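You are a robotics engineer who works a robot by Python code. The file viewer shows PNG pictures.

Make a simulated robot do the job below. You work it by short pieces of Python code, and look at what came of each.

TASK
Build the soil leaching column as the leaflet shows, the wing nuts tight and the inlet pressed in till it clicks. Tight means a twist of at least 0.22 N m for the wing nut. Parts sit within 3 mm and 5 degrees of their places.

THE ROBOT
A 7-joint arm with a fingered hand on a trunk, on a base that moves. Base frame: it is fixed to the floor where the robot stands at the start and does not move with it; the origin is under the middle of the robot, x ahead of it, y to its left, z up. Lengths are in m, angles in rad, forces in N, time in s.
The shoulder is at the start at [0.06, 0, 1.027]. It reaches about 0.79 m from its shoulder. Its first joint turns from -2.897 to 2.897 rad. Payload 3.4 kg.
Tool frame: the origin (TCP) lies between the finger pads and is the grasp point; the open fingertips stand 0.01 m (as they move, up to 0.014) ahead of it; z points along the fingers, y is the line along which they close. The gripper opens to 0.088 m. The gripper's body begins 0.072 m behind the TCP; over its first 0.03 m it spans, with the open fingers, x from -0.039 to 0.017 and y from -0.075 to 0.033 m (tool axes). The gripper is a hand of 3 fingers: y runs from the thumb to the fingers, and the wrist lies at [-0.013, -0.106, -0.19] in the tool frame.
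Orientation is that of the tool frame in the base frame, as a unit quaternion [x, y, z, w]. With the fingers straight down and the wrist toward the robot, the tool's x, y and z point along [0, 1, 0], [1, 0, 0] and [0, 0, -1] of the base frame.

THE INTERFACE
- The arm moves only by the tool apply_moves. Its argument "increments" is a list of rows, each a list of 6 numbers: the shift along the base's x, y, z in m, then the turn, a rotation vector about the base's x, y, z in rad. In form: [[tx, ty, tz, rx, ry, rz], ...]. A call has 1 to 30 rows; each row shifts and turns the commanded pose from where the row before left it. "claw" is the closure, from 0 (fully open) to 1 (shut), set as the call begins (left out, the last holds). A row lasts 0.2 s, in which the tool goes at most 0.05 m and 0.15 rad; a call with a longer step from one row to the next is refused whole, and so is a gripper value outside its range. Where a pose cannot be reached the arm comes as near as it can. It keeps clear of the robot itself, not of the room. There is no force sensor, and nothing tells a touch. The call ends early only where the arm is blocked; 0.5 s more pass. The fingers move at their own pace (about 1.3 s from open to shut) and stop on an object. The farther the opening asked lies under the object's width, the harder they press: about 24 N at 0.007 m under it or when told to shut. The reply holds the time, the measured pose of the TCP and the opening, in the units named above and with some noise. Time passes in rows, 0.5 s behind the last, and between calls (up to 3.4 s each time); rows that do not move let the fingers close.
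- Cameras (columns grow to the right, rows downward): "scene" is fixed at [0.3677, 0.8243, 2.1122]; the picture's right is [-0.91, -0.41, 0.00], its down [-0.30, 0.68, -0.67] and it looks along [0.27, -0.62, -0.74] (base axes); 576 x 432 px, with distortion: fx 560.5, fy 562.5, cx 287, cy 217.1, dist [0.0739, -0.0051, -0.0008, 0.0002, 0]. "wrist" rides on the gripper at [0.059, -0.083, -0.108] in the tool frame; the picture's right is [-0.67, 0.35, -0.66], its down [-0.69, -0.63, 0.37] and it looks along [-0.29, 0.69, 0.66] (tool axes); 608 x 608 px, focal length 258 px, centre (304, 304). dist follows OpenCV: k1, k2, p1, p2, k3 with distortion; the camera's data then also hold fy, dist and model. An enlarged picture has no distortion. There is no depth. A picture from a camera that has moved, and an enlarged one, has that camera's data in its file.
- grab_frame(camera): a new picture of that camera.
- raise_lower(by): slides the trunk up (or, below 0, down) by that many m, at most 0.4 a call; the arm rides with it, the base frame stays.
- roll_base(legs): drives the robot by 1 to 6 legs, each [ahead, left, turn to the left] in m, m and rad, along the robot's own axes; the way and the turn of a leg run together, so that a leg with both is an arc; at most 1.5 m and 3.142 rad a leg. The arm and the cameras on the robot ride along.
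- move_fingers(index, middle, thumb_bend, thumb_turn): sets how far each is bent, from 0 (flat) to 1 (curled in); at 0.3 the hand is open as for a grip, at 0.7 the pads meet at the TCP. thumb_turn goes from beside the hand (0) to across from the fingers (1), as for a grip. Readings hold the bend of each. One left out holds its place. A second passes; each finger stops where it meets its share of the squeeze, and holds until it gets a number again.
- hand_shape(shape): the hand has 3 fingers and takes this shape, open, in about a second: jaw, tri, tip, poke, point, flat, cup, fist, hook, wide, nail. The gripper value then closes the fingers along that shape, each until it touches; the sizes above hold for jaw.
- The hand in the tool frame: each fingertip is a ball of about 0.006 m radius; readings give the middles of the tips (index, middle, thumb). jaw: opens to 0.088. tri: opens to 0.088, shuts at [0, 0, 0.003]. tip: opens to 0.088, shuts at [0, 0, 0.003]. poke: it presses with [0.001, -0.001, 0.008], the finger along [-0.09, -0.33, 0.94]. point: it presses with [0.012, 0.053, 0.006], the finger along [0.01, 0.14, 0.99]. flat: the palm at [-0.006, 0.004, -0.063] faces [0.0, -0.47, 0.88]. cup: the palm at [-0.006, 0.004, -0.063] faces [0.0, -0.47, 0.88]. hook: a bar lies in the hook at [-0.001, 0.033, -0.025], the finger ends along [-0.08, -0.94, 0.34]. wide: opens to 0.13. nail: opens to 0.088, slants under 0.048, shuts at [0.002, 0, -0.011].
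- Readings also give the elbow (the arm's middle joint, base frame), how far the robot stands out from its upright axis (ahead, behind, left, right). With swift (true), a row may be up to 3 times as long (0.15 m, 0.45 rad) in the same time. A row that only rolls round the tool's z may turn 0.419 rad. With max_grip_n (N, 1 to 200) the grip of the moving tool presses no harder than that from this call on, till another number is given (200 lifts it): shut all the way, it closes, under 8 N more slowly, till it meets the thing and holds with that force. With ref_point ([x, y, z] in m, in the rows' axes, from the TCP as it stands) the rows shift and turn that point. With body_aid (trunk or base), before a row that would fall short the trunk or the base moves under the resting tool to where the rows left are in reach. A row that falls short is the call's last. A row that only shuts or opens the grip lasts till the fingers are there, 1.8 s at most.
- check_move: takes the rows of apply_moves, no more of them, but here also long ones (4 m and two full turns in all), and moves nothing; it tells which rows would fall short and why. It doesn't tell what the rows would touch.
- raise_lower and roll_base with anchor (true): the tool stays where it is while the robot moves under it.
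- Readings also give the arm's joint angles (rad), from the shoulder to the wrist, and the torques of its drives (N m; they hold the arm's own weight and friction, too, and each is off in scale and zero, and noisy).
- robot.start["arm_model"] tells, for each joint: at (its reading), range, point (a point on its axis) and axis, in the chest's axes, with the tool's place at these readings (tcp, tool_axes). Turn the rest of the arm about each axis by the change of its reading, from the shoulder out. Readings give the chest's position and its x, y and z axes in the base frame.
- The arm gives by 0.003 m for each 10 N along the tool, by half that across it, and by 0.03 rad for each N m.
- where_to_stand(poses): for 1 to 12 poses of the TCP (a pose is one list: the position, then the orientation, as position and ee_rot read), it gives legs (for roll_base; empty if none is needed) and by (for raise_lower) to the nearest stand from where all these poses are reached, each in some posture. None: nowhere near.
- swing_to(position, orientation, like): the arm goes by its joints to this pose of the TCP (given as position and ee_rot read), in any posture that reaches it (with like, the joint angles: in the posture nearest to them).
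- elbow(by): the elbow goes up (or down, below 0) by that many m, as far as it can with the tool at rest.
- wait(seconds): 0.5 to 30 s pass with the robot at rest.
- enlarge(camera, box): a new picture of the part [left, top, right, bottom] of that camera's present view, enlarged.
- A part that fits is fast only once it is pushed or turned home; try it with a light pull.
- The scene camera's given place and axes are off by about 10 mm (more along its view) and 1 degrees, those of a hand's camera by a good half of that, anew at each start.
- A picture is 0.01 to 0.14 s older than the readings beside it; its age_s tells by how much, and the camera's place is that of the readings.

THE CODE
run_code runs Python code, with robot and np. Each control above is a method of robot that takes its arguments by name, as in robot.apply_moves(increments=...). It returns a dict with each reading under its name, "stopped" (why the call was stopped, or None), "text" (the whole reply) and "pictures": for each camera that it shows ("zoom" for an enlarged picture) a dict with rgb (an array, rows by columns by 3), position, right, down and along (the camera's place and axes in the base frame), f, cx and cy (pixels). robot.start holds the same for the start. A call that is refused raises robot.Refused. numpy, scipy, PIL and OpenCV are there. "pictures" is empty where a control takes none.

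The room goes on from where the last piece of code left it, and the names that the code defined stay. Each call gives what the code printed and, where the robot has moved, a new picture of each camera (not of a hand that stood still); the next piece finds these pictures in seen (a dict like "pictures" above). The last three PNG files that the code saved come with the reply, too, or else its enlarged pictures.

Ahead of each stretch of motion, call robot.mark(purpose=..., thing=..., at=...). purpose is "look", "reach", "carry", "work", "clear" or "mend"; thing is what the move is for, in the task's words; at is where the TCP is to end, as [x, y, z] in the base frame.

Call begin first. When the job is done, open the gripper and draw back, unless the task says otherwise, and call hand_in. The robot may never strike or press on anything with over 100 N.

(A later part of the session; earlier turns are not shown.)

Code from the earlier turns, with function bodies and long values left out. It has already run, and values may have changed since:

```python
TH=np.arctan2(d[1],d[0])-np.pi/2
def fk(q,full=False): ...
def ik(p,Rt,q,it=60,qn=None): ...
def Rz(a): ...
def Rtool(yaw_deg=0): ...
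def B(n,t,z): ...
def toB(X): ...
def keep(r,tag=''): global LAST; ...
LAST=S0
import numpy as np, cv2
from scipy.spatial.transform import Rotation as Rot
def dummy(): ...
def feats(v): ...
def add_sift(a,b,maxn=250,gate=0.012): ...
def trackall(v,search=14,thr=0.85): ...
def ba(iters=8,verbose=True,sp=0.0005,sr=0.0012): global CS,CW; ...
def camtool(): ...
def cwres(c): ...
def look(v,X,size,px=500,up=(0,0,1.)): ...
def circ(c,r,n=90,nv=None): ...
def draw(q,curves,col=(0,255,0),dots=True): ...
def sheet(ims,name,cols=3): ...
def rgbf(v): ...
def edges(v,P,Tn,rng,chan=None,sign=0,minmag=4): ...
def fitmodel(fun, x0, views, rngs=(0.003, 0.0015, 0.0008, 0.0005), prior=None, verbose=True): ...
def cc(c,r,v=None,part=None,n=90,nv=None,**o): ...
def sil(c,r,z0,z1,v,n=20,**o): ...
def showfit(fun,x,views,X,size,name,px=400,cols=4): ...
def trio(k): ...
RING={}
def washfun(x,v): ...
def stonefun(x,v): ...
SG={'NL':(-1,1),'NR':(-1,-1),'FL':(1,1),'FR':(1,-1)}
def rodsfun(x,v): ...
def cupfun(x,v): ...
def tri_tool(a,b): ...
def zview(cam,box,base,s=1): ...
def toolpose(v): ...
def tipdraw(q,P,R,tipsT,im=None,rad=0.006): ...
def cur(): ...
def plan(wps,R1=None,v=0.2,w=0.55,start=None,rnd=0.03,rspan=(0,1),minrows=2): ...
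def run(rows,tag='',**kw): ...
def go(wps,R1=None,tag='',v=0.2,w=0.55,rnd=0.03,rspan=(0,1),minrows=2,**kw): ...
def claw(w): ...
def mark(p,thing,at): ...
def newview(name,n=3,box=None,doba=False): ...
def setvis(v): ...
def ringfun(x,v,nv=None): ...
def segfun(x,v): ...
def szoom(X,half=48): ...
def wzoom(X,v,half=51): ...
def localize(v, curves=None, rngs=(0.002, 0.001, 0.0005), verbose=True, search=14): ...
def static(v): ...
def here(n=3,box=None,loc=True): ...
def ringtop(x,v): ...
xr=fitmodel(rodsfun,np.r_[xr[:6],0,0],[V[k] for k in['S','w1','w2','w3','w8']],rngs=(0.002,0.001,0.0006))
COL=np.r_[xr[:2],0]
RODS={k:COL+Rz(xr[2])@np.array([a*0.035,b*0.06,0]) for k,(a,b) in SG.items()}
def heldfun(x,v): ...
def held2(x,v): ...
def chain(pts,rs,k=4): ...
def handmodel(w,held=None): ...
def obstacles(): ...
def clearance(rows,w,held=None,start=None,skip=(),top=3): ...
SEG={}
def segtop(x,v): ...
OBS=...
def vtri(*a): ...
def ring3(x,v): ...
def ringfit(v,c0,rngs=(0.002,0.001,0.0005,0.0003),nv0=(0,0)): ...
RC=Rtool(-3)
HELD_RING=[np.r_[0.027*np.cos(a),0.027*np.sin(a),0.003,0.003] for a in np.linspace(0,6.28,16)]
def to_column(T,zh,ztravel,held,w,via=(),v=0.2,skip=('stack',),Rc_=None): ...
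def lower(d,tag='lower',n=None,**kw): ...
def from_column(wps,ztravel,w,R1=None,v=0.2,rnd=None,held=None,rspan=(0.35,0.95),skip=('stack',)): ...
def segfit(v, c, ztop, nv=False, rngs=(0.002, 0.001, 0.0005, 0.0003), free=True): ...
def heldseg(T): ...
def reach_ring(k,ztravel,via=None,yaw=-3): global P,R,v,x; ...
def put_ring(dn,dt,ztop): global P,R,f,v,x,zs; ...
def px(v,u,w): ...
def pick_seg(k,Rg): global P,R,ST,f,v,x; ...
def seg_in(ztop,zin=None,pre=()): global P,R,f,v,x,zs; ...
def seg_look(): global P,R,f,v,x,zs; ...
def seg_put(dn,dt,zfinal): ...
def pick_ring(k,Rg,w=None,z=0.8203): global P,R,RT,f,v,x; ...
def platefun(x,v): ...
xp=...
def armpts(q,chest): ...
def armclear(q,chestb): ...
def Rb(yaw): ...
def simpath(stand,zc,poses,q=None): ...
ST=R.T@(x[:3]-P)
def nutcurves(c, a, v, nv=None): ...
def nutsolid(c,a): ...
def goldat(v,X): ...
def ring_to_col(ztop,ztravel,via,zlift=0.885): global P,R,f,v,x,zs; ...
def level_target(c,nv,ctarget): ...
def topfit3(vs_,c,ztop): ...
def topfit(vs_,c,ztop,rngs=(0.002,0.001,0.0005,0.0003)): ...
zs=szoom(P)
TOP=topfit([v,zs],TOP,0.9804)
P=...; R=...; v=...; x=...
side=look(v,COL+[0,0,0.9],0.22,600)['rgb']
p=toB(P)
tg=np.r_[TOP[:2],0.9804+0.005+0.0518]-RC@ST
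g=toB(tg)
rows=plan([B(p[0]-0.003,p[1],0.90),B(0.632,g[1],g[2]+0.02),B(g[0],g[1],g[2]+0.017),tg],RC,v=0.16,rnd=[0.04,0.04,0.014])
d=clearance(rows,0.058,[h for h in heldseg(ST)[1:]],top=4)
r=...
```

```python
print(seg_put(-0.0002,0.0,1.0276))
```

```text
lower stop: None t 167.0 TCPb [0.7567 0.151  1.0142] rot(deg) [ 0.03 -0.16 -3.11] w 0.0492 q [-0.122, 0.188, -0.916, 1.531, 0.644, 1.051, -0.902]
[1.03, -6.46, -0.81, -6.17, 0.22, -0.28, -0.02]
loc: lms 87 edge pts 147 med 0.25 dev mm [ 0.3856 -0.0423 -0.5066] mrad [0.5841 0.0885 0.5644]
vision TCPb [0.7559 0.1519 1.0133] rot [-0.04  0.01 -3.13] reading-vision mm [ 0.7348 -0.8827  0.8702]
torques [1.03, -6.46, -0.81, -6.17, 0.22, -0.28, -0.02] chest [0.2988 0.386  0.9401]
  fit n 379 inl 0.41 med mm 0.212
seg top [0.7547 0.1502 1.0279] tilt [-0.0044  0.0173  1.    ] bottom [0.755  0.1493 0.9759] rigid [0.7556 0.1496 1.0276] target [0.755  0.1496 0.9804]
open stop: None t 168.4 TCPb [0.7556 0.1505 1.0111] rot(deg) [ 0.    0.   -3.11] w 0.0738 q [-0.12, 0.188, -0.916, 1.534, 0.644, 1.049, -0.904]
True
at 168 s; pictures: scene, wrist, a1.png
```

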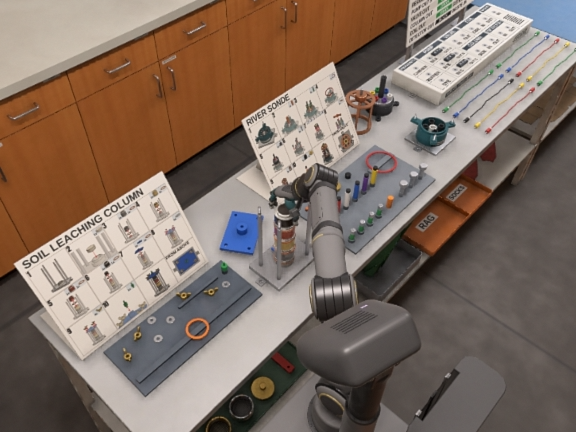

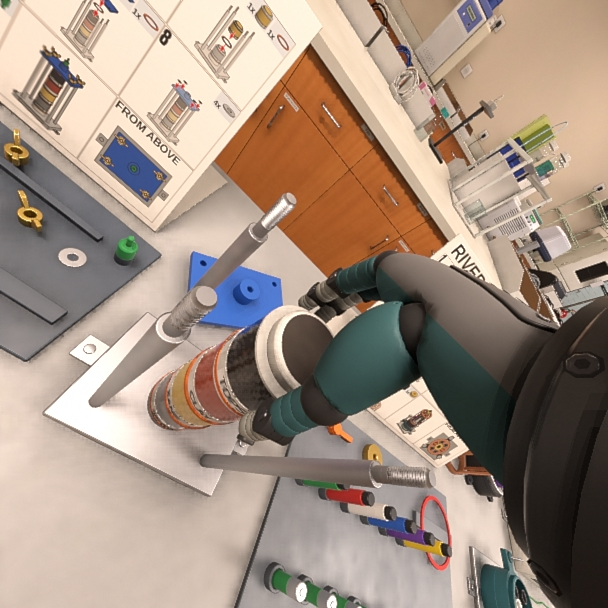

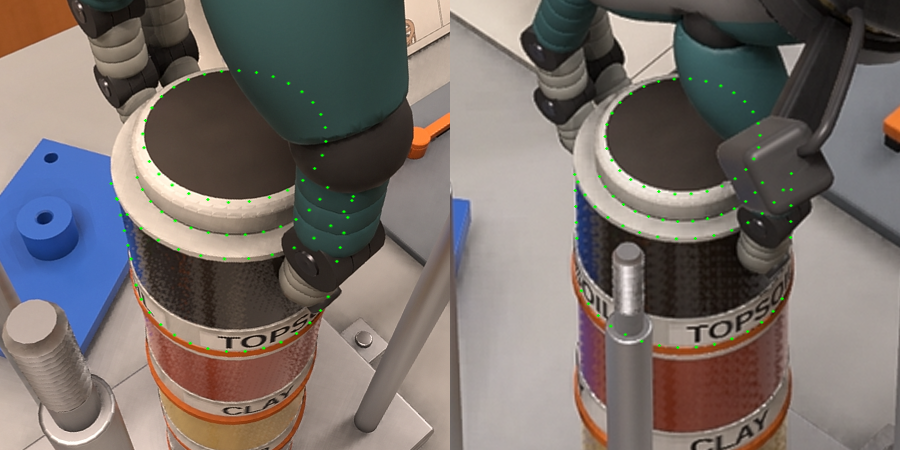

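```python
v=here(); P,R=cur(); zs=szoom(COL+[0,0,1.0]); TOP=topfit([v,zs],TOP,1.0275); print('top',toB(TOP))
OBS['stack']=(COL[:2],0.03,1.028)
c=toB(RING['r3'][:3]); p=toB(P); tg=B(c[0],c[1]+0.0005,0.840)
rows=plan([B(p[0],p[1],1.095),B(0.76,0.33,1.09),B(c[0],c[1]+0.0005,0.90),tg],RC,v=0.21,rnd=[0.03,0.08,0.04])
d=clearance(rows,0.072,skip=('stack',)); print(robot.check_move(increments=rows.tolist())['text'].split('\n')[0])
if d>0.004:
    mark('reach','sealing ring',B(c[0],c[1],0.82))
    r=run(np.r_[rows,np.zeros((1,6))],'to r3')
    v=here(); P,R=cur()
    x=fitmodel(lambda x,v:ringtop(np.r_[x,0.8184,0.03,0.024],v),RING['r3'][:2],[v],rngs=(0.002,0.001,0.0005)); print(toB(np.r_[x,0]),c)
    zs=szoom(COL+[0,0,1.0]); print('top',toB(topfit([zs],TOP,1.0275)))
dummy()
```

```text
loc: lms 87 edge pts 151 med 0.29 dev mm [ 0.1229  0.5058 -0.196 ] mrad [ 0.2189  2.1682 -0.6743]
vision TCPb [0.7559 0.1515 1.0117] rot [-0.06  0.1  -3.13] reading-vision mm [-0.3508 -0.9801 -0.6304]
torques [0.29, -7.6, -0.93, -6.45, 0.27, -0.31, 0.06] chest [0.2989 0.386  0.9401]
  fit n 115 inl 0.97 med mm 0.03
   r 0.02037056079475693
top [0.755  0.1494 1.0275]
clear: [('NL', 24, 'thumb', 4), ('FL', 25, 'index', 4), ('FR', 31, 'middle', 0)] rows 15
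every row is in reach
to r3 stop: None t 172.6 TCPb [0.7661 0.4716 0.84  ] rot(deg) [-0.16 -0.03 -3.11] w 0.0732 q [-0.524, 0.054, -0.264, 2.197, -0.569, 0.319, 0.803]
loc: lms 109 edge pts 89 med 0.31 dev mm [ 0.1909 -0.9058 -0.471 ] mrad [-0.3167 -0.8623 -0.63  ]
vision TCPb [0.7653 0.4719 0.84  ] rot [-0.1   0.11 -3.1 ] reading-vision mm [ 0.7645 -0.3707  0.0181]
torques [0.7, -8.14, -0.3, -6.13, 0.0, -0.31, 0.0] chest [0.2989 0.3864 0.94  ]
  fit n 76 inl 0.96 med mm 0.014
[0.7654 0.471  0.    ] [0.7655 0.471  0.8184]
  fit n 93 inl 1.0 med mm 0.013
   r 0.0203736390940741
top [0.755  0.1494 1.0275]
at 173 s; pictures: scene, wrist, dummy.png
```

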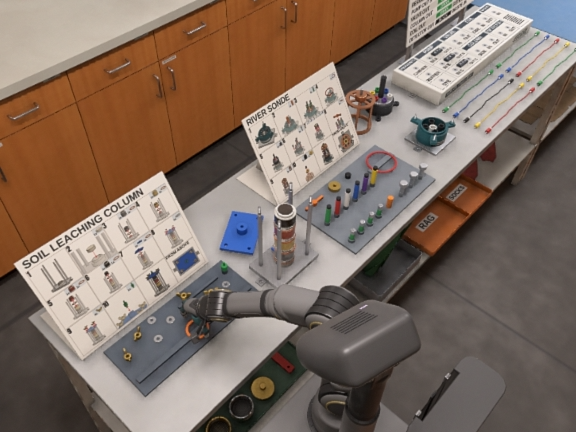

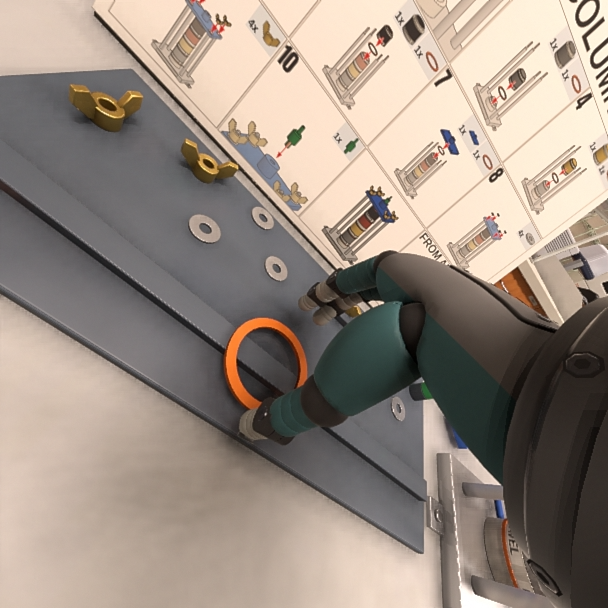

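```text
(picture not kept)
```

```python
VR3=v
tg=np.r_[x[:2],0.8208]-RC@[-0.001,0,0]
r=run(np.r_[plan([tg],RC,v=0.06),np.zeros((1,6))],'down')
v=here(); P,R=cur(); dz=0.8207-P[2]
r=run([[0,0,dz if abs(dz)>0.0005 else 0,0,0,0]]+([[0]*6]*6 if abs(dz)>0.0005 else []),'close',claw=1.0,max_grip_n=6); print(r['fingertips'])
v=here(); P,R=cur()
x,f=ringfit(v,np.r_[x[:2],0.8184]); RT=R.T@(x[:3]-P); print(toB(x[:3]),x[3:],RT)
if 0.05<r['width']<0.06 and np.hypot(*x[3:])<0.08:
    RING.pop('r3'); p=toB(P); ztop=1.0275
    tg=np.r_[TOP[:2],0]-RC@RT; tg[2]=ztop+0.011; g=toB(tg)
    rows=plan([B(p[0],p[1],0.90),B(0.76,0.33,1.095),B(g[0],g[1],1.095),tg],RC,v=0.18,rnd=[0.04,0.08,0.03])
    d=clearance(rows,0.06,HELD_RING,skip=('stack',)); print(robot.check_move(increments=rows[:30].tolist())['text'].split('\n')[0])
    if d>0.004:
        mark('carry','sealing ring',tg-[0,0,0.013])
        r=run(np.r_[rows,np.zeros((1,6))],'to col')
        v=here(); P,R=cur(); zs=szoom(P)
        x,f=ringfit([v,zs],P+R@RT,rngs=(0.003,0.002,0.001,0.0005,0.0003)); print('ring',toB(x[:3]),toB(np.r_[x[3:],1]),R.T@(x[:3]-P),'target',toB(TOP))
        sheet([draw(look(a,P-[0,0,0.01],0.11,400),[c[0][::3] for c in f(x,a)]+[circ(TOP,0.0203,40)]) for a in (v,zs)],'a1')
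```

```text
down stop: None t 173.8 TCPb [0.7654 0.4713 0.821 ] rot(deg) [ 0.37 -0.27 -3.11] w 0.0732 q [-0.543, 0.099, -0.288, 2.222, -0.668, 0.248, 0.918]
loc: lms 95 edge pts 72 med 0.31 dev mm [ 0.4914 -0.1358 -0.2649] mrad [ 3.3028  0.3447 -0.1473]
vision TCPb [0.7661 0.4722 0.8209] rot [ 0.25 -0.27 -3.12] reading-vision mm [-0.7221 -0.8714  0.139 ]
torques [-0.24, -7.42, -0.64, -5.29, -0.1, -0.42, 0.07] chest [0.2989 0.3864 0.94  ]
close stop: None t 175.2 TCPb [0.7653 0.4711 0.821 ] rot(deg) [ 0.37 -0.27 -3.2 ] w 0.0586 q [-0.543, 0.099, -0.288, 2.222, -0.668, 0.248, 0.918]
[[0.0051, 0.0334, 0.0044], [-0.0094, 0.0344, 0.0026], [0.0004, -0.0372, 0.0031]]
loc: lms 94 edge pts 72 med 0.38 dev mm [ 0.4764 -0.0091 -0.3933] mrad [3.2233 0.415  0.0774]
vision TCPb [0.7661 0.472  0.8208] rot [ 0.22 -0.27 -3.14] reading-vision mm [-0.7456 -0.9496  0.2412]
torques [0.39, -7.91, -0.43, -5.56, -0.07, -0.36, 0.05] chest [0.2989 0.3864 0.94  ]
  fit n 159 inl 0.88 med mm 0.044
[0.7653 0.4704 0.8185] [-0.0021  0.0007] [-0.0017 -0.0007  0.0023]
clear: [('NL', 25, 'thumb', 12), ('FL', 27, 'index', 12), ('FR', 33, 'middle', 16)] rows 17
every row is in reach
to col stop: None t 179.3 TCPb [0.7562 0.147  1.0387] rot(deg) [ 0.32  0.05 -2.95] w 0.0539 q [-0.117, 0.22, -0.956, 1.428, 0.667, 1.147, -0.885]
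loc: lms 105 edge pts 157 med 0.39 dev mm [-0.2224  0.3195 -0.0654] mrad [-0.5045 -0.2541 -0.7637]
vision TCPb [0.7558 0.1486 1.038 ] rot [ 0.15  0.06 -2.91] reading-vision mm [ 0.4064 -1.5596  0.7061]
torques [-0.38, -8.21, -1.02, -6.03, 0.22, -0.39, 0.09] chest [0.2989 0.386  0.9396]
  fit n 306 inl 0.7 med mm 0.074
ring [0.7557 0.1454 1.0361] [ 0.0007 -0.0369  1.    ] [-0.0032  0.0001  0.0018] target [0.755  0.1494 1.0275]
at 179 s; pictures: scene, wrist, a1.png
```

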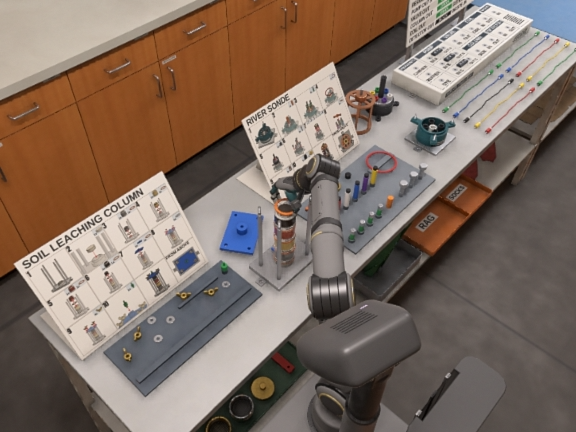

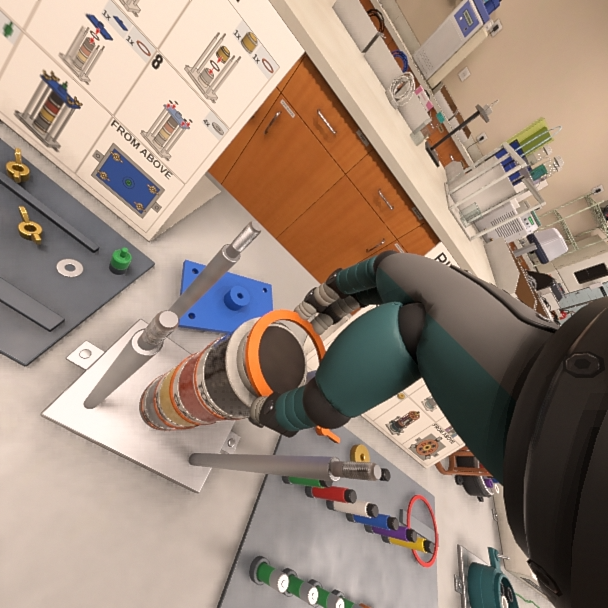

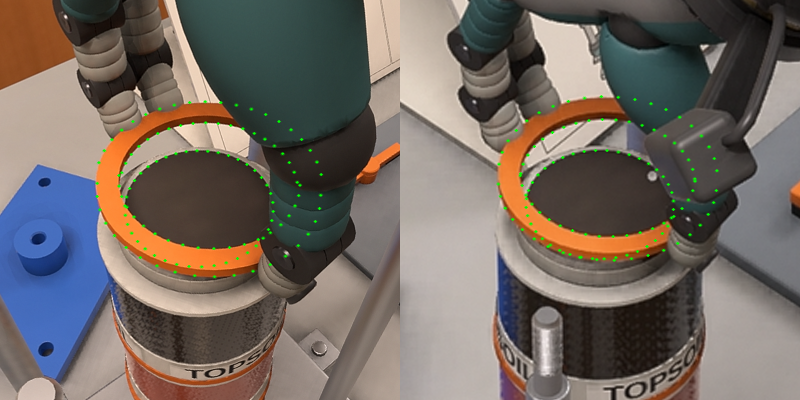

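```python
RT=R.T@(x[:3]-P)
P1,R1=level_target(x[:3],np.r_[x[3:]*0.7,1],np.r_[TOP[:2],1.0335])
r=run(np.r_[plan([P1],R1,v=0.03,w=0.25),np.zeros((1,6))],'centre')
v=here(); P,R=cur(); zs=szoom(P)
x,f=ringfit([v,zs],P+R@RT); print('ring',toB(x[:3]),toB(np.r_[x[3:],1]),R.T@(x[:3]-P),'target',toB(TOP))
e=toB(TOP-x[:3])
if np.hypot(*e[:2])<0.0016: print(put_ring(e[0],e[1],1.0275))
else: dummy()
```

```text
centre stop: None t 180.4 TCPb [0.7545 0.1538 1.037 ] rot(deg) [-1.24  0.05 -2.79] w 0.0536 q [-0.171, 0.176, -0.96, 1.47, 0.6, 1.096, -0.859]
loc: lms 100 edge pts 168 med 0.29 dev mm [-0.5781  0.5115  2.2198] mrad [ 2.5154 -1.8144 -0.6863]
vision TCPb [0.7548 0.154  1.0364] rot [-1.43  0.07 -2.94] reading-vision mm [-0.3653 -0.2104  0.6196]
torques [-0.25, -7.61, -0.89, -6.11, 0.22, -0.37, 0.09] chest [0.2988 0.386  0.9397]
  fit n 300 inl 0.66 med mm 0.107
ring [0.7547 0.151  1.0346] [-0.0005 -0.007   1.    ] [-0.003   0.      0.0019] target [0.755  0.1494 1.0275]
lower stop: None t 181.7 TCPb [0.7551 0.1519 1.0266] rot(deg) [-1.24  0.05 -2.79] w 0.0536 q [-0.166, 0.176, -0.953, 1.503, 0.609, 1.068, -0.88]
[-0.31, -7.6, -0.96, -6.24, 0.22, -0.39, 0.09]
loc: lms 102 edge pts 159 med 0.26 dev mm [-0.6541 -0.6264 -0.6176] mrad [ 2.0216  0.2183 -0.248 ]
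vision TCPb [0.7548 0.1524 1.026 ] rot [-1.39  0.07 -2.93] reading-vision mm [ 0.2806 -0.4684  0.6121]
torques [-0.31, -7.6, -0.96, -6.24, 0.22, -0.39, 0.09] chest [0.2989 0.386  0.9397]
  fit n 247 inl 0.66 med mm 0.091
ring [0.7548 0.1492 1.0238] [ 0.0039 -0.0105  1.    ] [-0.0031  0.0002  0.0023]
open stop: None t 183.3 TCPb [0.7549 0.152  1.0266] rot(deg) [-1.24  0.05 -2.79] w 0.0759 q [-0.166, 0.176, -0.955, 1.503, 0.609, 1.068, -0.88]
loc: lms 101 edge pts 160 med 0.27 dev mm [-0.7116 -0.4919 -0.5799] mrad [ 2.1404  0.2534 -0.2885]
vision TCPb [0.7546 0.1525 1.0259] rot [-1.39  0.09 -2.94] reading-vision mm [ 0.2939 -0.5066  0.7024]
torques [0.3, -7.2, -0.93, -6.44, 0.26, -0.33, 0.05] chest [0.2989 0.386  0.9397]
  fit n 262 inl 0.71 med mm 0.05
ring [0.7546 0.1494 1.0224] [ 0.0033 -0.0001  1.    ]
True
at 183 s; pictures: scene, wrist, a1.png
```

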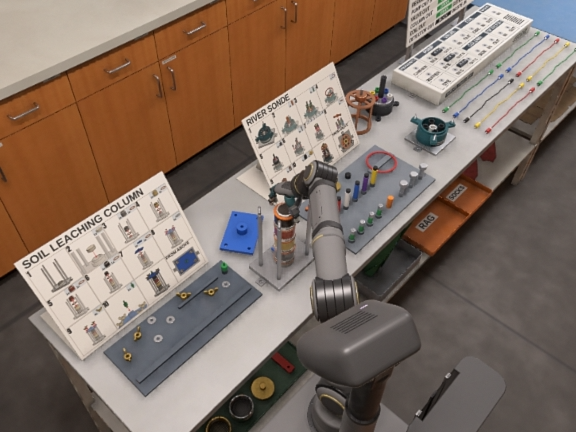

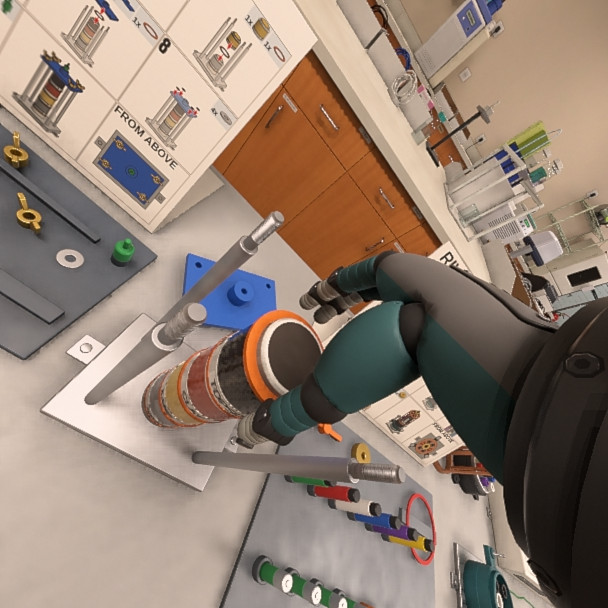

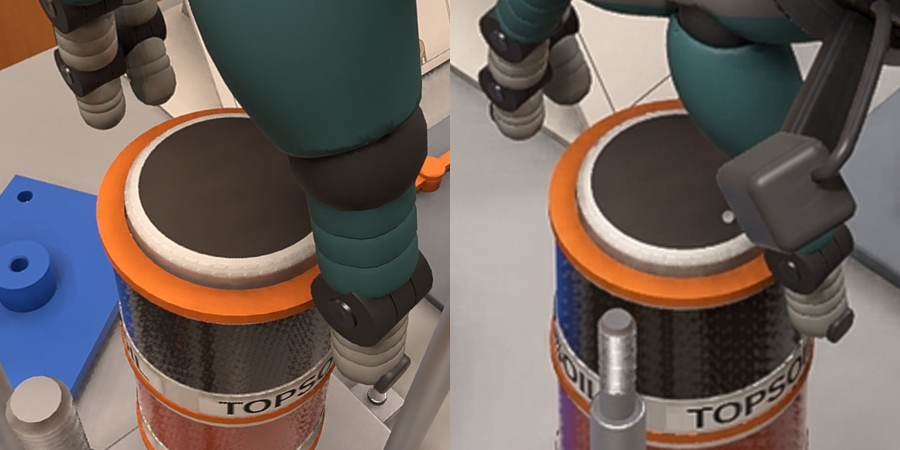

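```python
def chestpose(r=None):
    r=r or LAST; return np.array(r['chest position']),np.array(r['chest axes']).T
def simrows(rows,q=None,start=None,dchest=0,pr=True):
    q=np.array(LAST['joint angles']) if q is None else np.array(q); cp,cR=chestpose(); cp=cp+[0,0,dchest]
    P,R=cur() if start is None else start; worst=(1,); emax=0; Q=[]
    for i,row in enumerate(rows):
        P=P+row[:3]; R=Rot.from_rotvec(row[3:]).as_matrix()@R
        q,e=ik(cR.T@(P-cp),cR.T@R,q,it=6); emax=max(emax,e); Q.append(q)
        _,_,pts,_=fk(q,True); el,wr=cR@pts[3]+cp,cR@pts[5]+cp; S=np.linspace(0,1,15)[:,None]; X=el*(1-S)+wr*S
        for k,c in RODS.items():
            dr=np.linalg.norm(X[:,:2]-c[:2],axis=1)-0.006; dz=X[:,2]-1.058
            d=(np.where((dr>0)&(dz>0),np.hypot(dr,dz),np.maximum(dr,dz))-0.042).min()
            if d<worst[0]: worst=(round(float(d),3),k,i)
    Q=np.array(Q)
    if pr: print('sim: q',q.round(2),'err',round(emax*1000,1),'forearm',worst,'elbow',toB(el).round(3),'min|q6|',np.abs(Q[:,5]).min().round(2),'min q4',Q[:,3].min().round(2))
    return q,(P,R)
print('elbow',toB(LAST['elbow']))
P,R=cur(); st=(P+[0,0,0.06],R)
Rg=Rtool(-77); pb=toB(xp[:3]); tg=np.r_[xp[:2],0.862]-Rg@[-0.001,0,0]
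rows=plan([B(0.80,0.27,1.09),B(0.895,0.235,1.0),np.r_[tg[:2],0.93],tg],Rg,v=0.17,start=st,rnd=[0.05,0.06,0.04],rspan=(0,0.55))
clearance(rows,0.052,start=st,top=5); q1,s1_=simrows(rows,start=st,dchest=0.06)
rows2=plan([tg-[0,0,0.031]],Rg,start=s1_); clearance(rows2,0.052,start=s1_,top=4); q2,s2_=simrows(rows2,q1,s1_,0.06)
dummy()
```

```text
elbow [0.4302 0.3691 1.194 ]
clear: [('NL', 21, 'thumb', 3), ('FL', 23, 'index', 4), ('leaf1', 41, 'cam', 23), ('FR', 47, 'middle', 0), ('stack', 47, 'thumb', 0)] rows 24
sim: q [-0.11  1.07 -0.73  0.95  0.05  0.95  1.12] err 0.0 forearm (0.036, 'FL', 23) elbow [0.601 0.387 1.103] min|q6| 0.87 min q4 0.88
clear: [('leaf1', 29, 'cam', 2), ('FL', 47, 'wrist', 0), ('stack', 85, 'flange', 0), ('inlet', 93, 'flange', 2)] rows 3
sim: q [-0.11  1.12 -0.72  0.97  0.06  0.89  1.14] err 0.0 forearm (0.036, 'FL', 0) elbow [0.606 0.388 1.091] min|q6| 0.89 min q4 0.96
at 183 s; pictures: dummy.png
```

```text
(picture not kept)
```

```python
mark('clear','sealing ring',P+[0,0,0.06])
r=keep(robot.raise_lower(by=0.06),'raise')
Rg=Rtool(-75); tg=np.r_[xp[:2],0.90]-Rg@[-0.001,0,0]
rows=plan([B(0.80,0.27,1.09),B(0.895,0.235,1.0),np.r_[tg[:2],0.94],tg],Rg,v=0.18,w=0.7,rnd=[0.05,0.06,0.03],rspan=(0,0.62))
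d=clearance(rows,0.06,top=4); simrows(rows); c=robot.check_move(increments=rows.tolist())['text']; print(c)
if d>0.01 and c.startswith('every'):
    mark('reach','top plate',np.r_[tg[:2],0.8315])
    r=run(np.r_[rows,np.zeros((1,6))],'to plate',claw=claw(0.052)); print('elbow',toB(r['elbow']))
    v=here(); P,R=cur()
    xq=fitmodel(lambda x,v:platefun(np.r_[x[:2],xp[2],x[2],xp[4:]],v),np.r_[xp[:2],xp[3]],[v],rngs=(0.002,0.001,0.0005)); xq=np.r_[xq[:2],xp[2],xq[2],xp[4:]]; print(toB(xq[:3]),np.degrees(xq[3]-TH))
    rows2=plan([np.r_[tg[:2],0.8315]],Rg,v=0.08); clearance(rows2,0.052,top=4); simrows(rows2)
    showfit(platefun,xq,[v],xq[:3],0.2,'a1',450)
```

```text
raise stop: None t 184.5 TCPb [0.7542 0.1512 1.085 ] rot(deg) [-1.24  0.05 -2.79] w 0.0759 q [-0.168, 0.18, -0.96, 1.506, 0.616, 1.066, -0.885]
clear: [('NL', 19, 'thumb', 2), ('FL', 24, 'index', 3), ('FR', 45, 'middle', 0), ('stack', 46, 'thumb', 0)] rows 17
sim: q [-0.11  1.01 -0.74  0.94  0.06  0.99  1.05] err 0.0 forearm (0.042, 'FL', 16) elbow [0.594 0.385 1.12 ] min|q6| 0.86 min q4 0.89
every row is in reach
fingertips at the last pose, as now bent (base frame): [[0.926, -0.175, 0.897], [0.912, -0.174, 0.896], [0.925, -0.086, 0.897]]
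to plate stop: None t 188.4 TCPb [0.9197 0.1598 0.8999] rot(deg) [ -0.2    0.14 -74.76] w 0.0524 q [-0.099, 1.019, -0.742, 0.904, 0.07, 1.007, 1.031]
elbow [0.5951 0.3843 1.1162]
loc: lms 21 edge pts 53 med 0.33 dev mm [ 0.3991  0.4996 -0.3189] mrad [-0.612   0.033   0.1851]
vision TCPb [0.9201 0.1604 0.9005] rot [ -0.29   0.4  -74.66] reading-vision mm [-0.3335 -0.591  -0.5525]
torques [-0.07, -16.38, -2.39, -4.99, -0.25, -0.38, 0.08] chest [0.2982 0.3851 1.0014]
  fit n 268 inl 0.5 med mm 0.149
[0.917  0.1594 0.8171] 32.01998453908419
clear: [('leaf1', 31, 'cam', 6), ('FL', 43, 'wrist', 6), ('stack', 84, 'flange', 6), ('inlet', 94, 'flange', 6)] rows 7
sim: q [-0.12  1.11 -0.73  0.99  0.08  0.86  1.1 ] err 0.0 forearm (0.035, 'FL', 6) elbow [0.604 0.389 1.095] min|q6| 0.86 min q4 0.91
at 188 s; pictures: scene, wrist, a1.png
```

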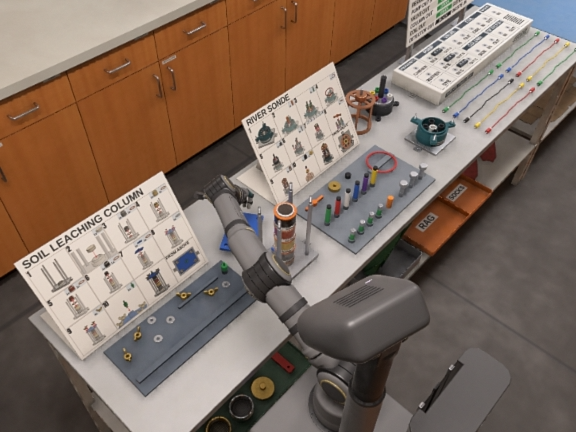

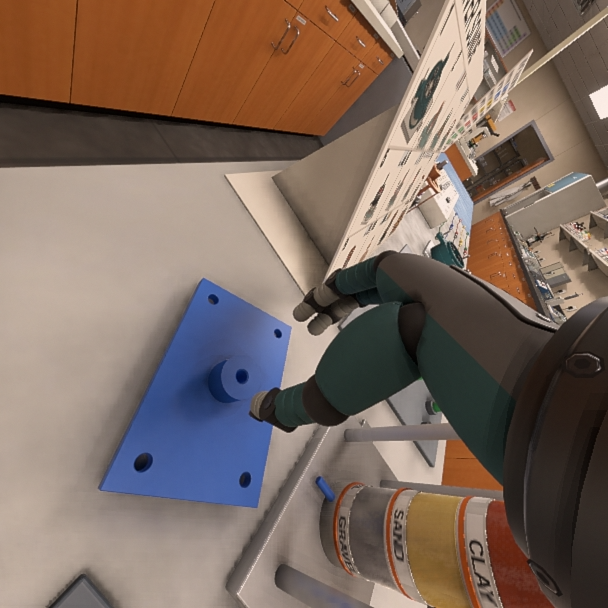

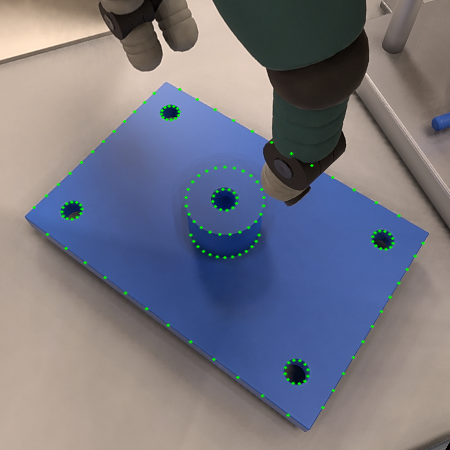

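```python
tg=np.r_[xq[:2],0.832]-Rg@[-0.0012,0,0]
r=run(np.r_[plan([tg],Rg,v=0.08),np.zeros((1,6))],'down'); print(r['joint torques'])
v=here(); P,R=cur(); e=toB(tg-P); print('err',e)
if np.abs(e).max()<0.0025:
    r=run([[0]*6],'close',claw=1.0,max_grip_n=22); print(r['fingertips'],r['joint torques'])
    v=here(); P,R=cur()
def plate6(x,v):
    Rp=Rot.from_rotvec([x[4],x[5],0]).as_matrix()@Rz(x[3]); c=x[:3]; nv=Rp[:,2]; out=[]
    for a,b in SG.values(): out.append(cc(c+Rp@[a*0.035,b*0.06,0],0.0046,v,n=30,nv=nv))
    out.append(cc(c+0.0221*nv,0.016,v,n=50,nv=nv)); out.append(cc(c+0.0221*nv,0.005,v,n=24,nv=nv))
    for a,b in (((-1,-1),(-1,1)),((-1,1),(1,1)),((1,1),(1,-1)),((1,-1),(-1,-1))):
        A=c+Rp@[a[0]*0.05,a[1]*0.075,0];Bq=c+Rp@[b[0]*0.05,b[1]*0.075,0]; s=np.linspace(0.04,0.96,36)[:,None]
        out.append((A*(1-s)+Bq*s,np.tile((Bq-A)/np.linalg.norm(Bq-A),(36,1)),dict(minmag=2)))
    return out
def plateR(x): return Rot.from_rotvec([x[4],x[5],0]).as_matrix()@Rz(x[3])
x6=fitmodel(plate6,np.r_[xq[:4],0,0],[v],rngs=(0.002,0.001,0.0005,0.0003)); print(toB(x6[:3]),np.degrees(x6[3]-TH),np.degrees(toB(np.r_[x6[4:],0])))
PT=R.T@(x6[:3]-P); PR=R.T@plateR(x6); print(PT)
showfit(plate6,x6,[v],x6[:3],0.2,'a1',500)
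```

```text
down stop: None t 190.3 TCPb [0.9175 0.1592 0.8315] rot(deg) [  0.25  -0.49 -75.22] w 0.0524 q [-0.145, 1.124, -0.782, 1.007, 0.141, 0.848, 1.08]
[0.81, -15.41, -2.64, -5.19, -0.19, -0.38, 0.0]
loc: lms 0 edge pts 12 med 0.14 dev mm [ 0.3814  0.491  -0.0052] mrad [0.1385 0.0311 0.7539]
vision TCPb [0.9181 0.1597 0.8312] rot [  0.12  -0.37 -75.17] reading-vision mm [-0.6303 -0.4128  0.2964]
torques [0.81, -15.41, -2.64, -5.19, -0.19, -0.38, 0.0] chest [0.2986 0.3861 1.0018]
err [0.     0.0001 0.0008]
close stop: None t 192.9 TCPb [0.9166 0.1589 0.8319] rot(deg) [  0.25  -0.49 -75.22] w 0.0208 q [-0.15, 1.119, -0.784, 1.018, 0.14, 0.843, 1.08]
[[0.0052, 0.0163, 0.003], [-0.009, 0.0174, 0.0028], [0.0001, -0.019, 0.0022]] [-0.25, -17.16, -3.1, -4.89, -0.31, -0.4, 0.05]
loc: lms 0 edge pts 11 med 0.22 dev mm [ 0.8906  0.0986 -0.0079] mrad [0.399  0.1481 0.7601]
vision TCPb [0.917  0.1596 0.8318] rot [  0.12  -0.4  -75.21] reading-vision mm [-0.31   -0.7332  0.0887]
torques [-0.25, -17.16, -3.1, -4.89, -0.31, -0.4, 0.05] chest [0.2987 0.386  1.0017]
  fit n 268 inl 0.6 med mm 0.067
[0.9147 0.159  0.8174] 29.978436049714468 [ 0.048  -0.0539  0.    ]
[-0.0024 -0.      0.0144]
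at 193 s; pictures: scene, wrist, a1.png
```

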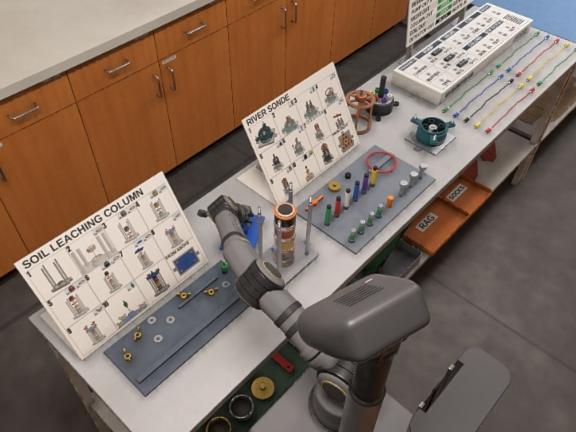

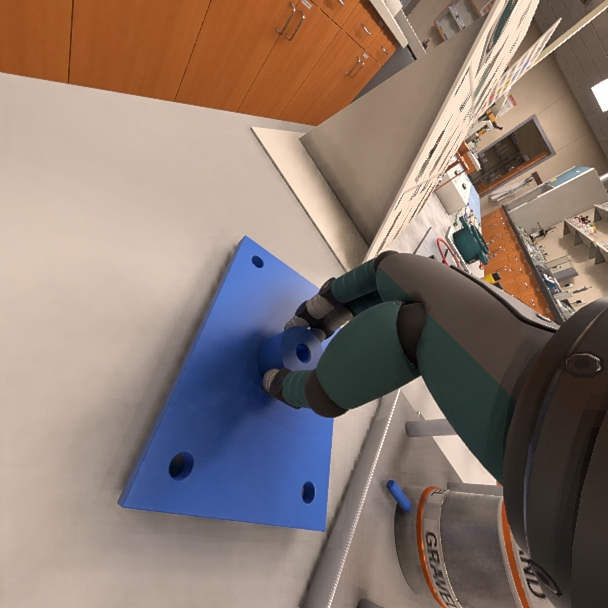

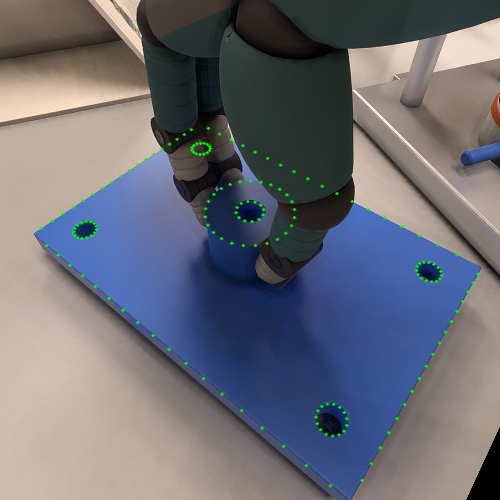

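```python
mark('carry','top plate',COL+[0,0,1.054])
r=keep(robot.raise_lower(by=0.11),'raise'); print(r['joint torques'],r['fingertips'],r['trunk travel left (down, up)'])
v=here(); P,R=cur()
def platefit(vs_,P,R,rngs=(0.003,0.002,0.0012,0.0007,0.0004,0.0003),dy=(0,)):
    Rp=R@PR; yaw=np.arctan2(Rp[1,0],Rp[0,0]); tl=Rot.from_matrix(Rp@Rz(-yaw)).as_rotvec()
    for d_ in dy:
        x6=fitmodel(plate6,np.r_[P+R@PT,yaw+np.radians(d_),tl[:2]],vs_,rngs=rngs); print('plate',toB(x6[:3]),'yaw',np.degrees(x6[3]-TH).round(2),'tilt',np.degrees(toB(np.r_[x6[4:],0]))[:2].round(2),'in tool',R.T@(x6[:3]-P))
    return x6
x6=platefit([v],P,R,dy=(-2,2,0))
showfit(plate6,x6,[v],x6[:3],0.2,'a1',600)
```

```text
raise stop: None t 194.9 TCPb [0.9168 0.1601 0.9402] rot(deg) [  0.23  -0.32 -75.22] w 0.02 q [-0.143, 1.108, -0.77, 1.014, 0.122, 0.85, 1.086]
[0.15, -17.72, -3.16, -5.6, -0.36, -0.35, 0.03] [[0.0052, 0.0163, 0.003], [-0.0091, 0.0159, 0.0036], [0.0007, -0.0188, 0.0022]] [-0.583, 0.007]
loc: lms 50 edge pts 72 med 0.58 dev mm [1.0709 0.9093 0.8865] mrad [1.7031 1.0227 0.0469]
vision TCPb [0.9176 0.1606 0.9412] rot [  0.06  -0.34 -75.13] reading-vision mm [-0.8304 -0.53   -0.9741]
torques [0.15, -17.72, -3.16, -5.6, -0.36, -0.35, 0.03] chest [0.298 0.386 1.109]
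  fit n 267 inl 0.66 med mm 0.086
plate [0.9151 0.1601 0.9267] yaw 28.55 tilt [0.37 0.02] in tool [-0.0026 -0.0002  0.0145]
  fit n 267 inl 0.66 med mm 0.086
plate [0.9151 0.1601 0.9267] yaw 28.55 tilt [0.37 0.02] in tool [-0.0026 -0.0002  0.0145]
  fit n 267 inl 0.66 med mm 0.087
plate [0.9151 0.1601 0.9267] yaw 28.55 tilt [0.36 0.02] in tool [-0.0026 -0.0002  0.0145]
at 195 s; pictures: scene, wrist, a1.png
```

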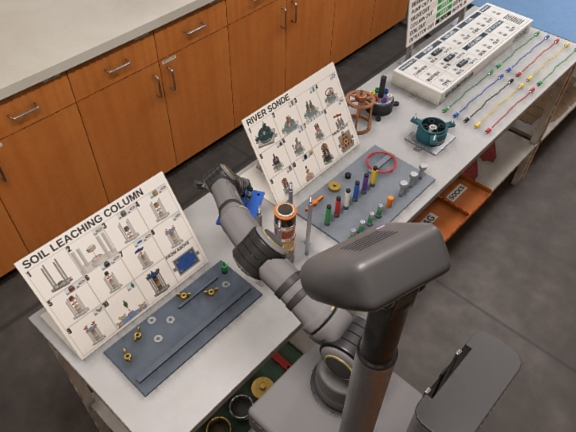

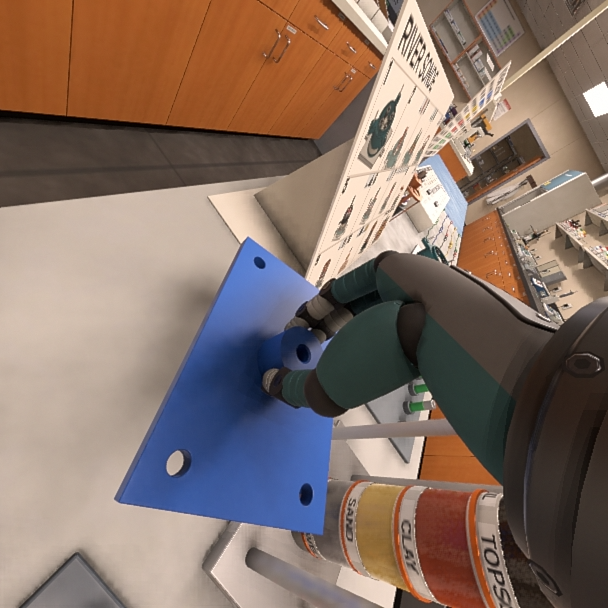

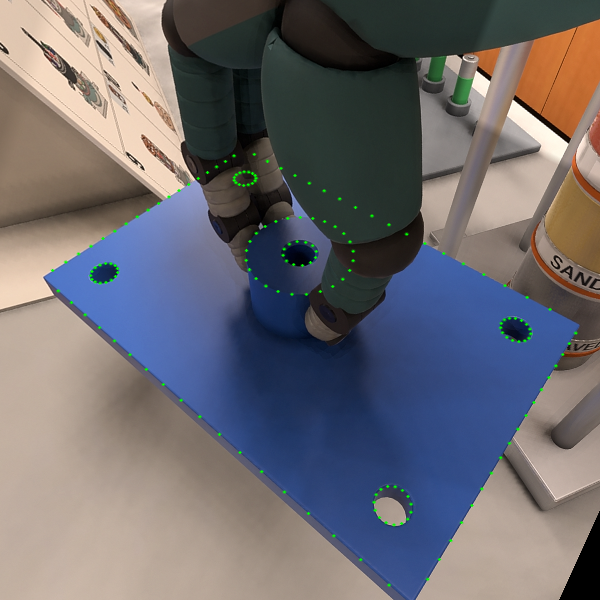

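```python
PT=R.T@(x6[:3]-P); PR=R.T@plateR(x6)
def plate_target(ztop):
    R1=Rz(xr[2])@PR.T; return COL+[0,0,ztop]-R1@PT,R1
tg,R1=plate_target(1.0735); g=toB(tg)
HP=[np.r_[PT+PR@[a,b,-0.005],0.005] for a in np.linspace(-0.047,0.047,7) for b in np.linspace(-0.072,0.072,11)]+[np.r_[PT+PR@[0.026*np.cos(a),0.026*np.sin(a),-0.0135],0.004] for a in np.linspace(0,6.28,10)]
rows=plan([B(0.89,0.155,1.112),B(g[0],g[1],1.112),tg],R1,v=0.14,rnd=[0.035,0.018],rspan=(0,0.6))
d=clearance(rows,0.032,HP,top=4); clearance(rows[:-4],0.032,HP,top=4); simrows(rows); c=robot.check_move(increments=rows.tolist())['text']; print(c)
if d>0.003 and c.startswith('every'):
    r=run(np.r_[rows,np.zeros((2,6))],'over rods')
    v=here(); P,R=cur(); zs=szoom(COL+[0,0,1.07],60)
    x6=platefit([v],P,R); x6s=platefit([v,zs],P,R); print('col',toB(COL),np.degrees(xr[2]-TH))
    sheet([draw(look(a,x6[:3]-[0,0,0.01],0.22,600),[c[0][::2] for c in plate6(x6,a)]+[np.c_[np.tile(c[:2],(8,1)),np.linspace(0.99,1.0585,8)] for c in RODS.values()]) for a in (v,zs)],'a1')
```

```text
clear: [('NL', 5, 'held', 13), ('NR', 5, 'held', 13), ('FL', 5, 'held', 13), ('FR', 5, 'held', 13)] rows 14
clear: [('FL', 29, 'held', 8), ('FR', 29, 'held', 8), ('NL', 44, 'held', 9), ('NR', 44, 'held', 9)] rows 10
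sim: q [-0.5   0.61 -1.11  1.52 -0.11  1.14  1.36] err 0.5 forearm (0.077, 'FL', 0) elbow [0.515 0.434 1.314] min|q6| 0.88 min q4 0.27
every row is in reach
fingertips at the last pose, as now bent (base frame): [[0.761, -0.109, 1.086], [0.748, -0.101, 1.086], [0.776, -0.077, 1.086]]
over rods stop: None t 198.2 TCPb [0.7559 0.1477 1.0878] rot(deg) [  -0.22   -0.98 -103.8 ] w 0.02 q [-0.504, 0.602, -1.115, 1.534, -0.11, 1.129, 1.367]
loc: lms 106 edge pts 96 med 0.35 dev mm [ 0.3654  1.6836 -0.1604] mrad [2.7685 1.6187 0.0372]
vision TCPb [0.7568 0.1488 1.0886] rot [  -0.29   -0.81 -103.74] reading-vision mm [-0.8836 -1.0613 -0.7728]
torques [0.78, -9.75, -2.8, -6.68, -0.48, -0.2, 0.06] chest [0.2976 0.3849 1.1102]
  fit n 268 inl 0.64 med mm 0.081
plate [0.7541 0.1493 1.0742] yaw 0.55 tilt [ 0.01 -0.54] in tool [-0.0029 -0.      0.0143]
  fit n 488 inl 0.63 med mm 0.08
plate [0.754  0.1493 1.0742] yaw 0.55 tilt [-0.   -0.54] in tool [-0.0029 -0.      0.0143]
col [0.7549 0.1495 0.    ] -0.1130653273641222
at 198 s; pictures: scene, wrist, a1.png
```

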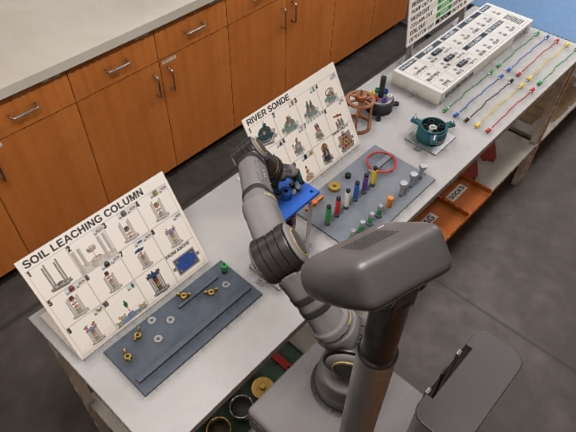

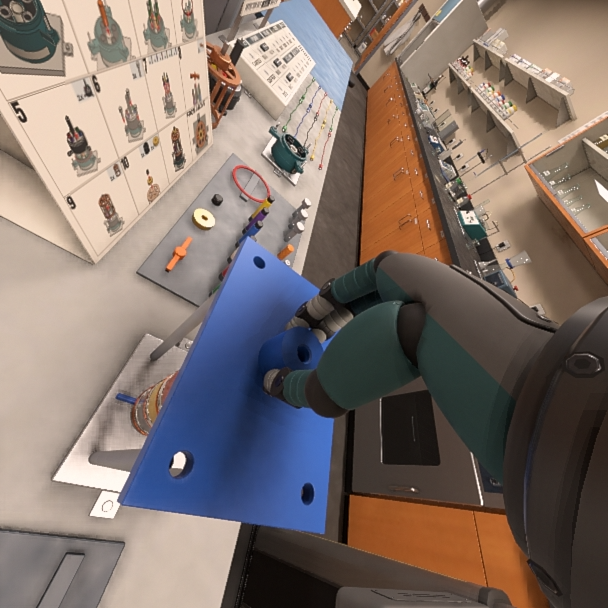

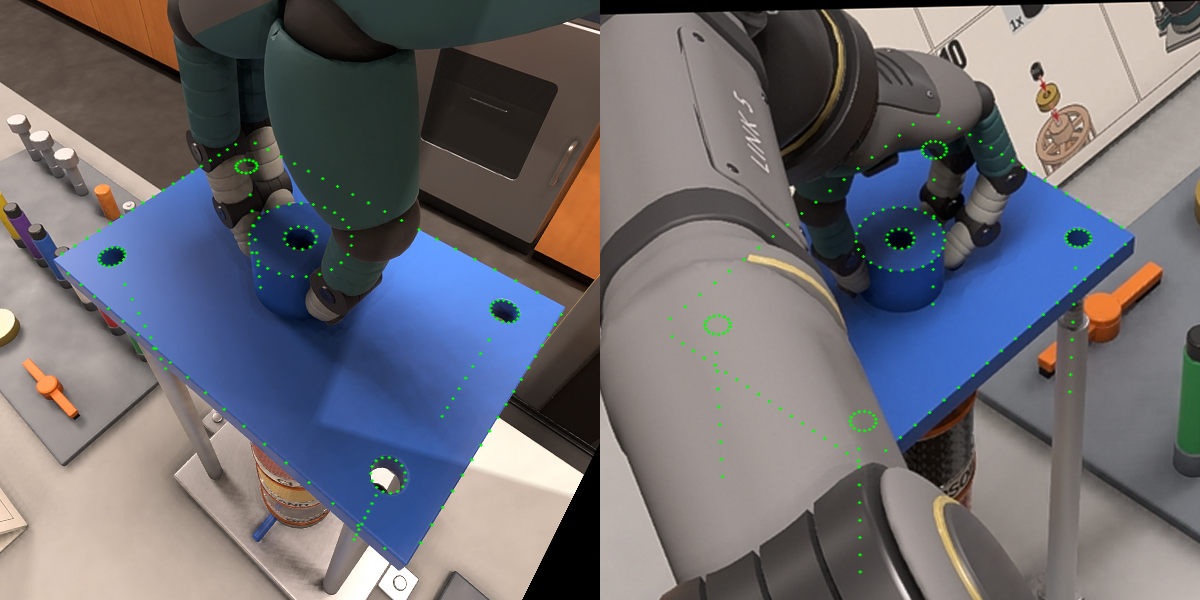

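```python
PT=R.T@(x6[:3]-P); PR=R.T@plateR(x6)
def holeerr(x6):
    Rp=plateR(x6); return np.array([toB((x6[:3]+Rp@[a*0.035,b*0.06,-0.01]-RODS[k])*[1,1,0])[:2] for k,(a,b) in SG.items()])*1000
tg,R1=plate_target(1.0705)
r=run(np.r_[plan([tg],R1,v=0.02,w=0.2),np.zeros((2,6))],'trim')
v=here(); P,R=cur(); zs=szoom(COL+[0,0,1.07],60); x6=platefit([v,zs],P,R,rngs=(0.001,0.0006,0.0003)); print(holeerr(x6).round(2))
dummy()
```

```text
trim stop: None t 199.3 TCPb [0.7581 0.1479 1.0854] rot(deg) [  -0.97   -0.44 -104.78] w 0.02 q [-0.485, 0.628, -1.103, 1.508, -0.098, 1.15, 1.372]
loc: lms 97 edge pts 93 med 0.36 dev mm [1.3539 0.3881 0.2042] mrad [1.3008 0.3131 1.228 ]
vision TCPb [0.7588 0.1488 1.0854] rot [  -0.99   -0.32 -104.7 ] reading-vision mm [-0.6993 -0.9622  0.0315]
torques [0.87, -10.12, -2.85, -6.55, -0.45, -0.22, 0.03] chest [0.2976 0.3849 1.1102]
  fit n 498 inl 0.63 med mm 0.09
plate [0.7559 0.1494 1.0711] yaw -0.44 tilt [-0.06  0.11] in tool [-0.0029 -0.      0.0143]
[[ 1.22  0.04]
 [ 0.55  0.04]
 [ 1.22 -0.35]
 [ 0.55 -0.35]]
at 199 s; pictures: scene, wrist, dummy.png
```

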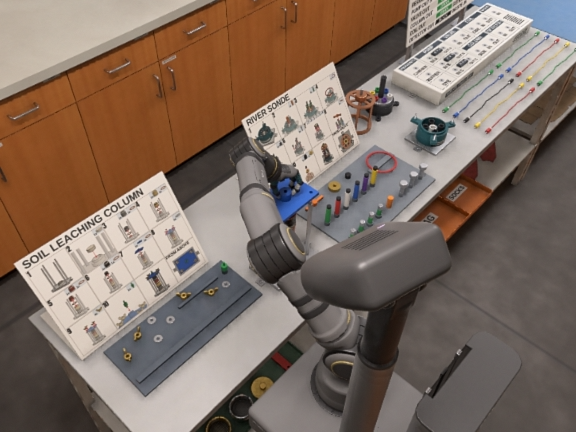

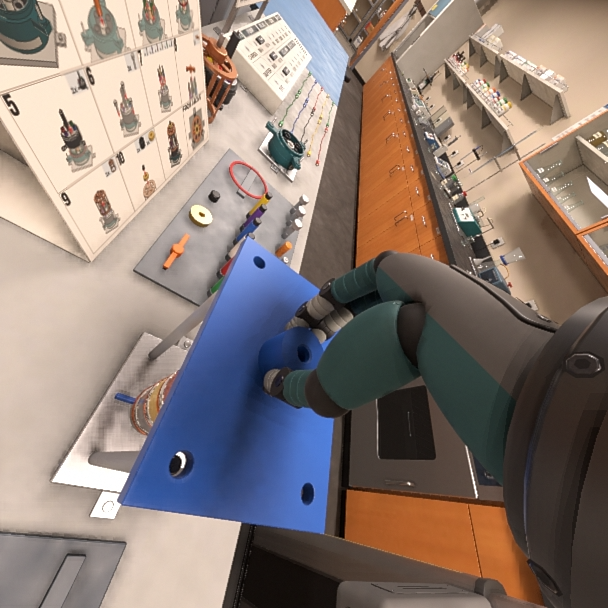

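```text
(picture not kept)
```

```python
rows=[np.r_[B(-0.0005,0.0001,-0.0008),0,0,0.003],np.r_[B(-0.0003,0.0001,-0.001),0,0,0.0015],np.r_[0,0,-0.0012,0,0,0],np.r_[0,0,-0.0012,0,0,0],np.r_[0,0,-0.0012,0,0,0],np.r_[0,0,-0.001,0,0,0],np.zeros(6)]
r=run(rows,'enter')
v=here(); P,R=cur(); zs=szoom(COL+[0,0,1.07],60); x6=platefit([v,zs],P,R,rngs=(0.002,0.001,0.0006,0.0003)); print(holeerr(x6).round(2))
sheet([look(v,RODS['FL']+[0,0,1.06],0.04,400)['rgb'],look(zs,RODS['NR']+[0,0,1.055],0.06,400)['rgb']],'a1')
```

```text
enter stop: None t 201.0 TCPb [0.7553 0.1486 1.0782] rot(deg) [  -1.05   -0.54 -104.28] w 0.02 q [-0.496, 0.627, -1.101, 1.536, -0.101, 1.124, 1.377]
loc: lms 99 edge pts 95 med 0.38 dev mm [ 1.645   0.1735 -0.5738] mrad [ 0.3002  1.1004 -0.0728]
vision TCPb [0.7573 0.1493 1.0785] rot [  -0.98   -0.35 -104.22] reading-vision mm [-2.0316 -0.6062 -0.2732]
torques [0.09, -10.67, -2.95, -6.54, -0.49, -0.19, 0.08] chest [0.2976 0.3849 1.1102]
  fit n 500 inl 0.6 med mm 0.098
plate [0.7544 0.1498 1.0641] yaw 0.02 tilt [-0.08  0.11] in tool [-0.003  -0.      0.0144]
[[-0.76  0.17]
 [-0.47  0.17]
 [-0.76  0.34]
 [-0.47  0.34]]
at 201 s; pictures: scene, wrist, a1.png
```

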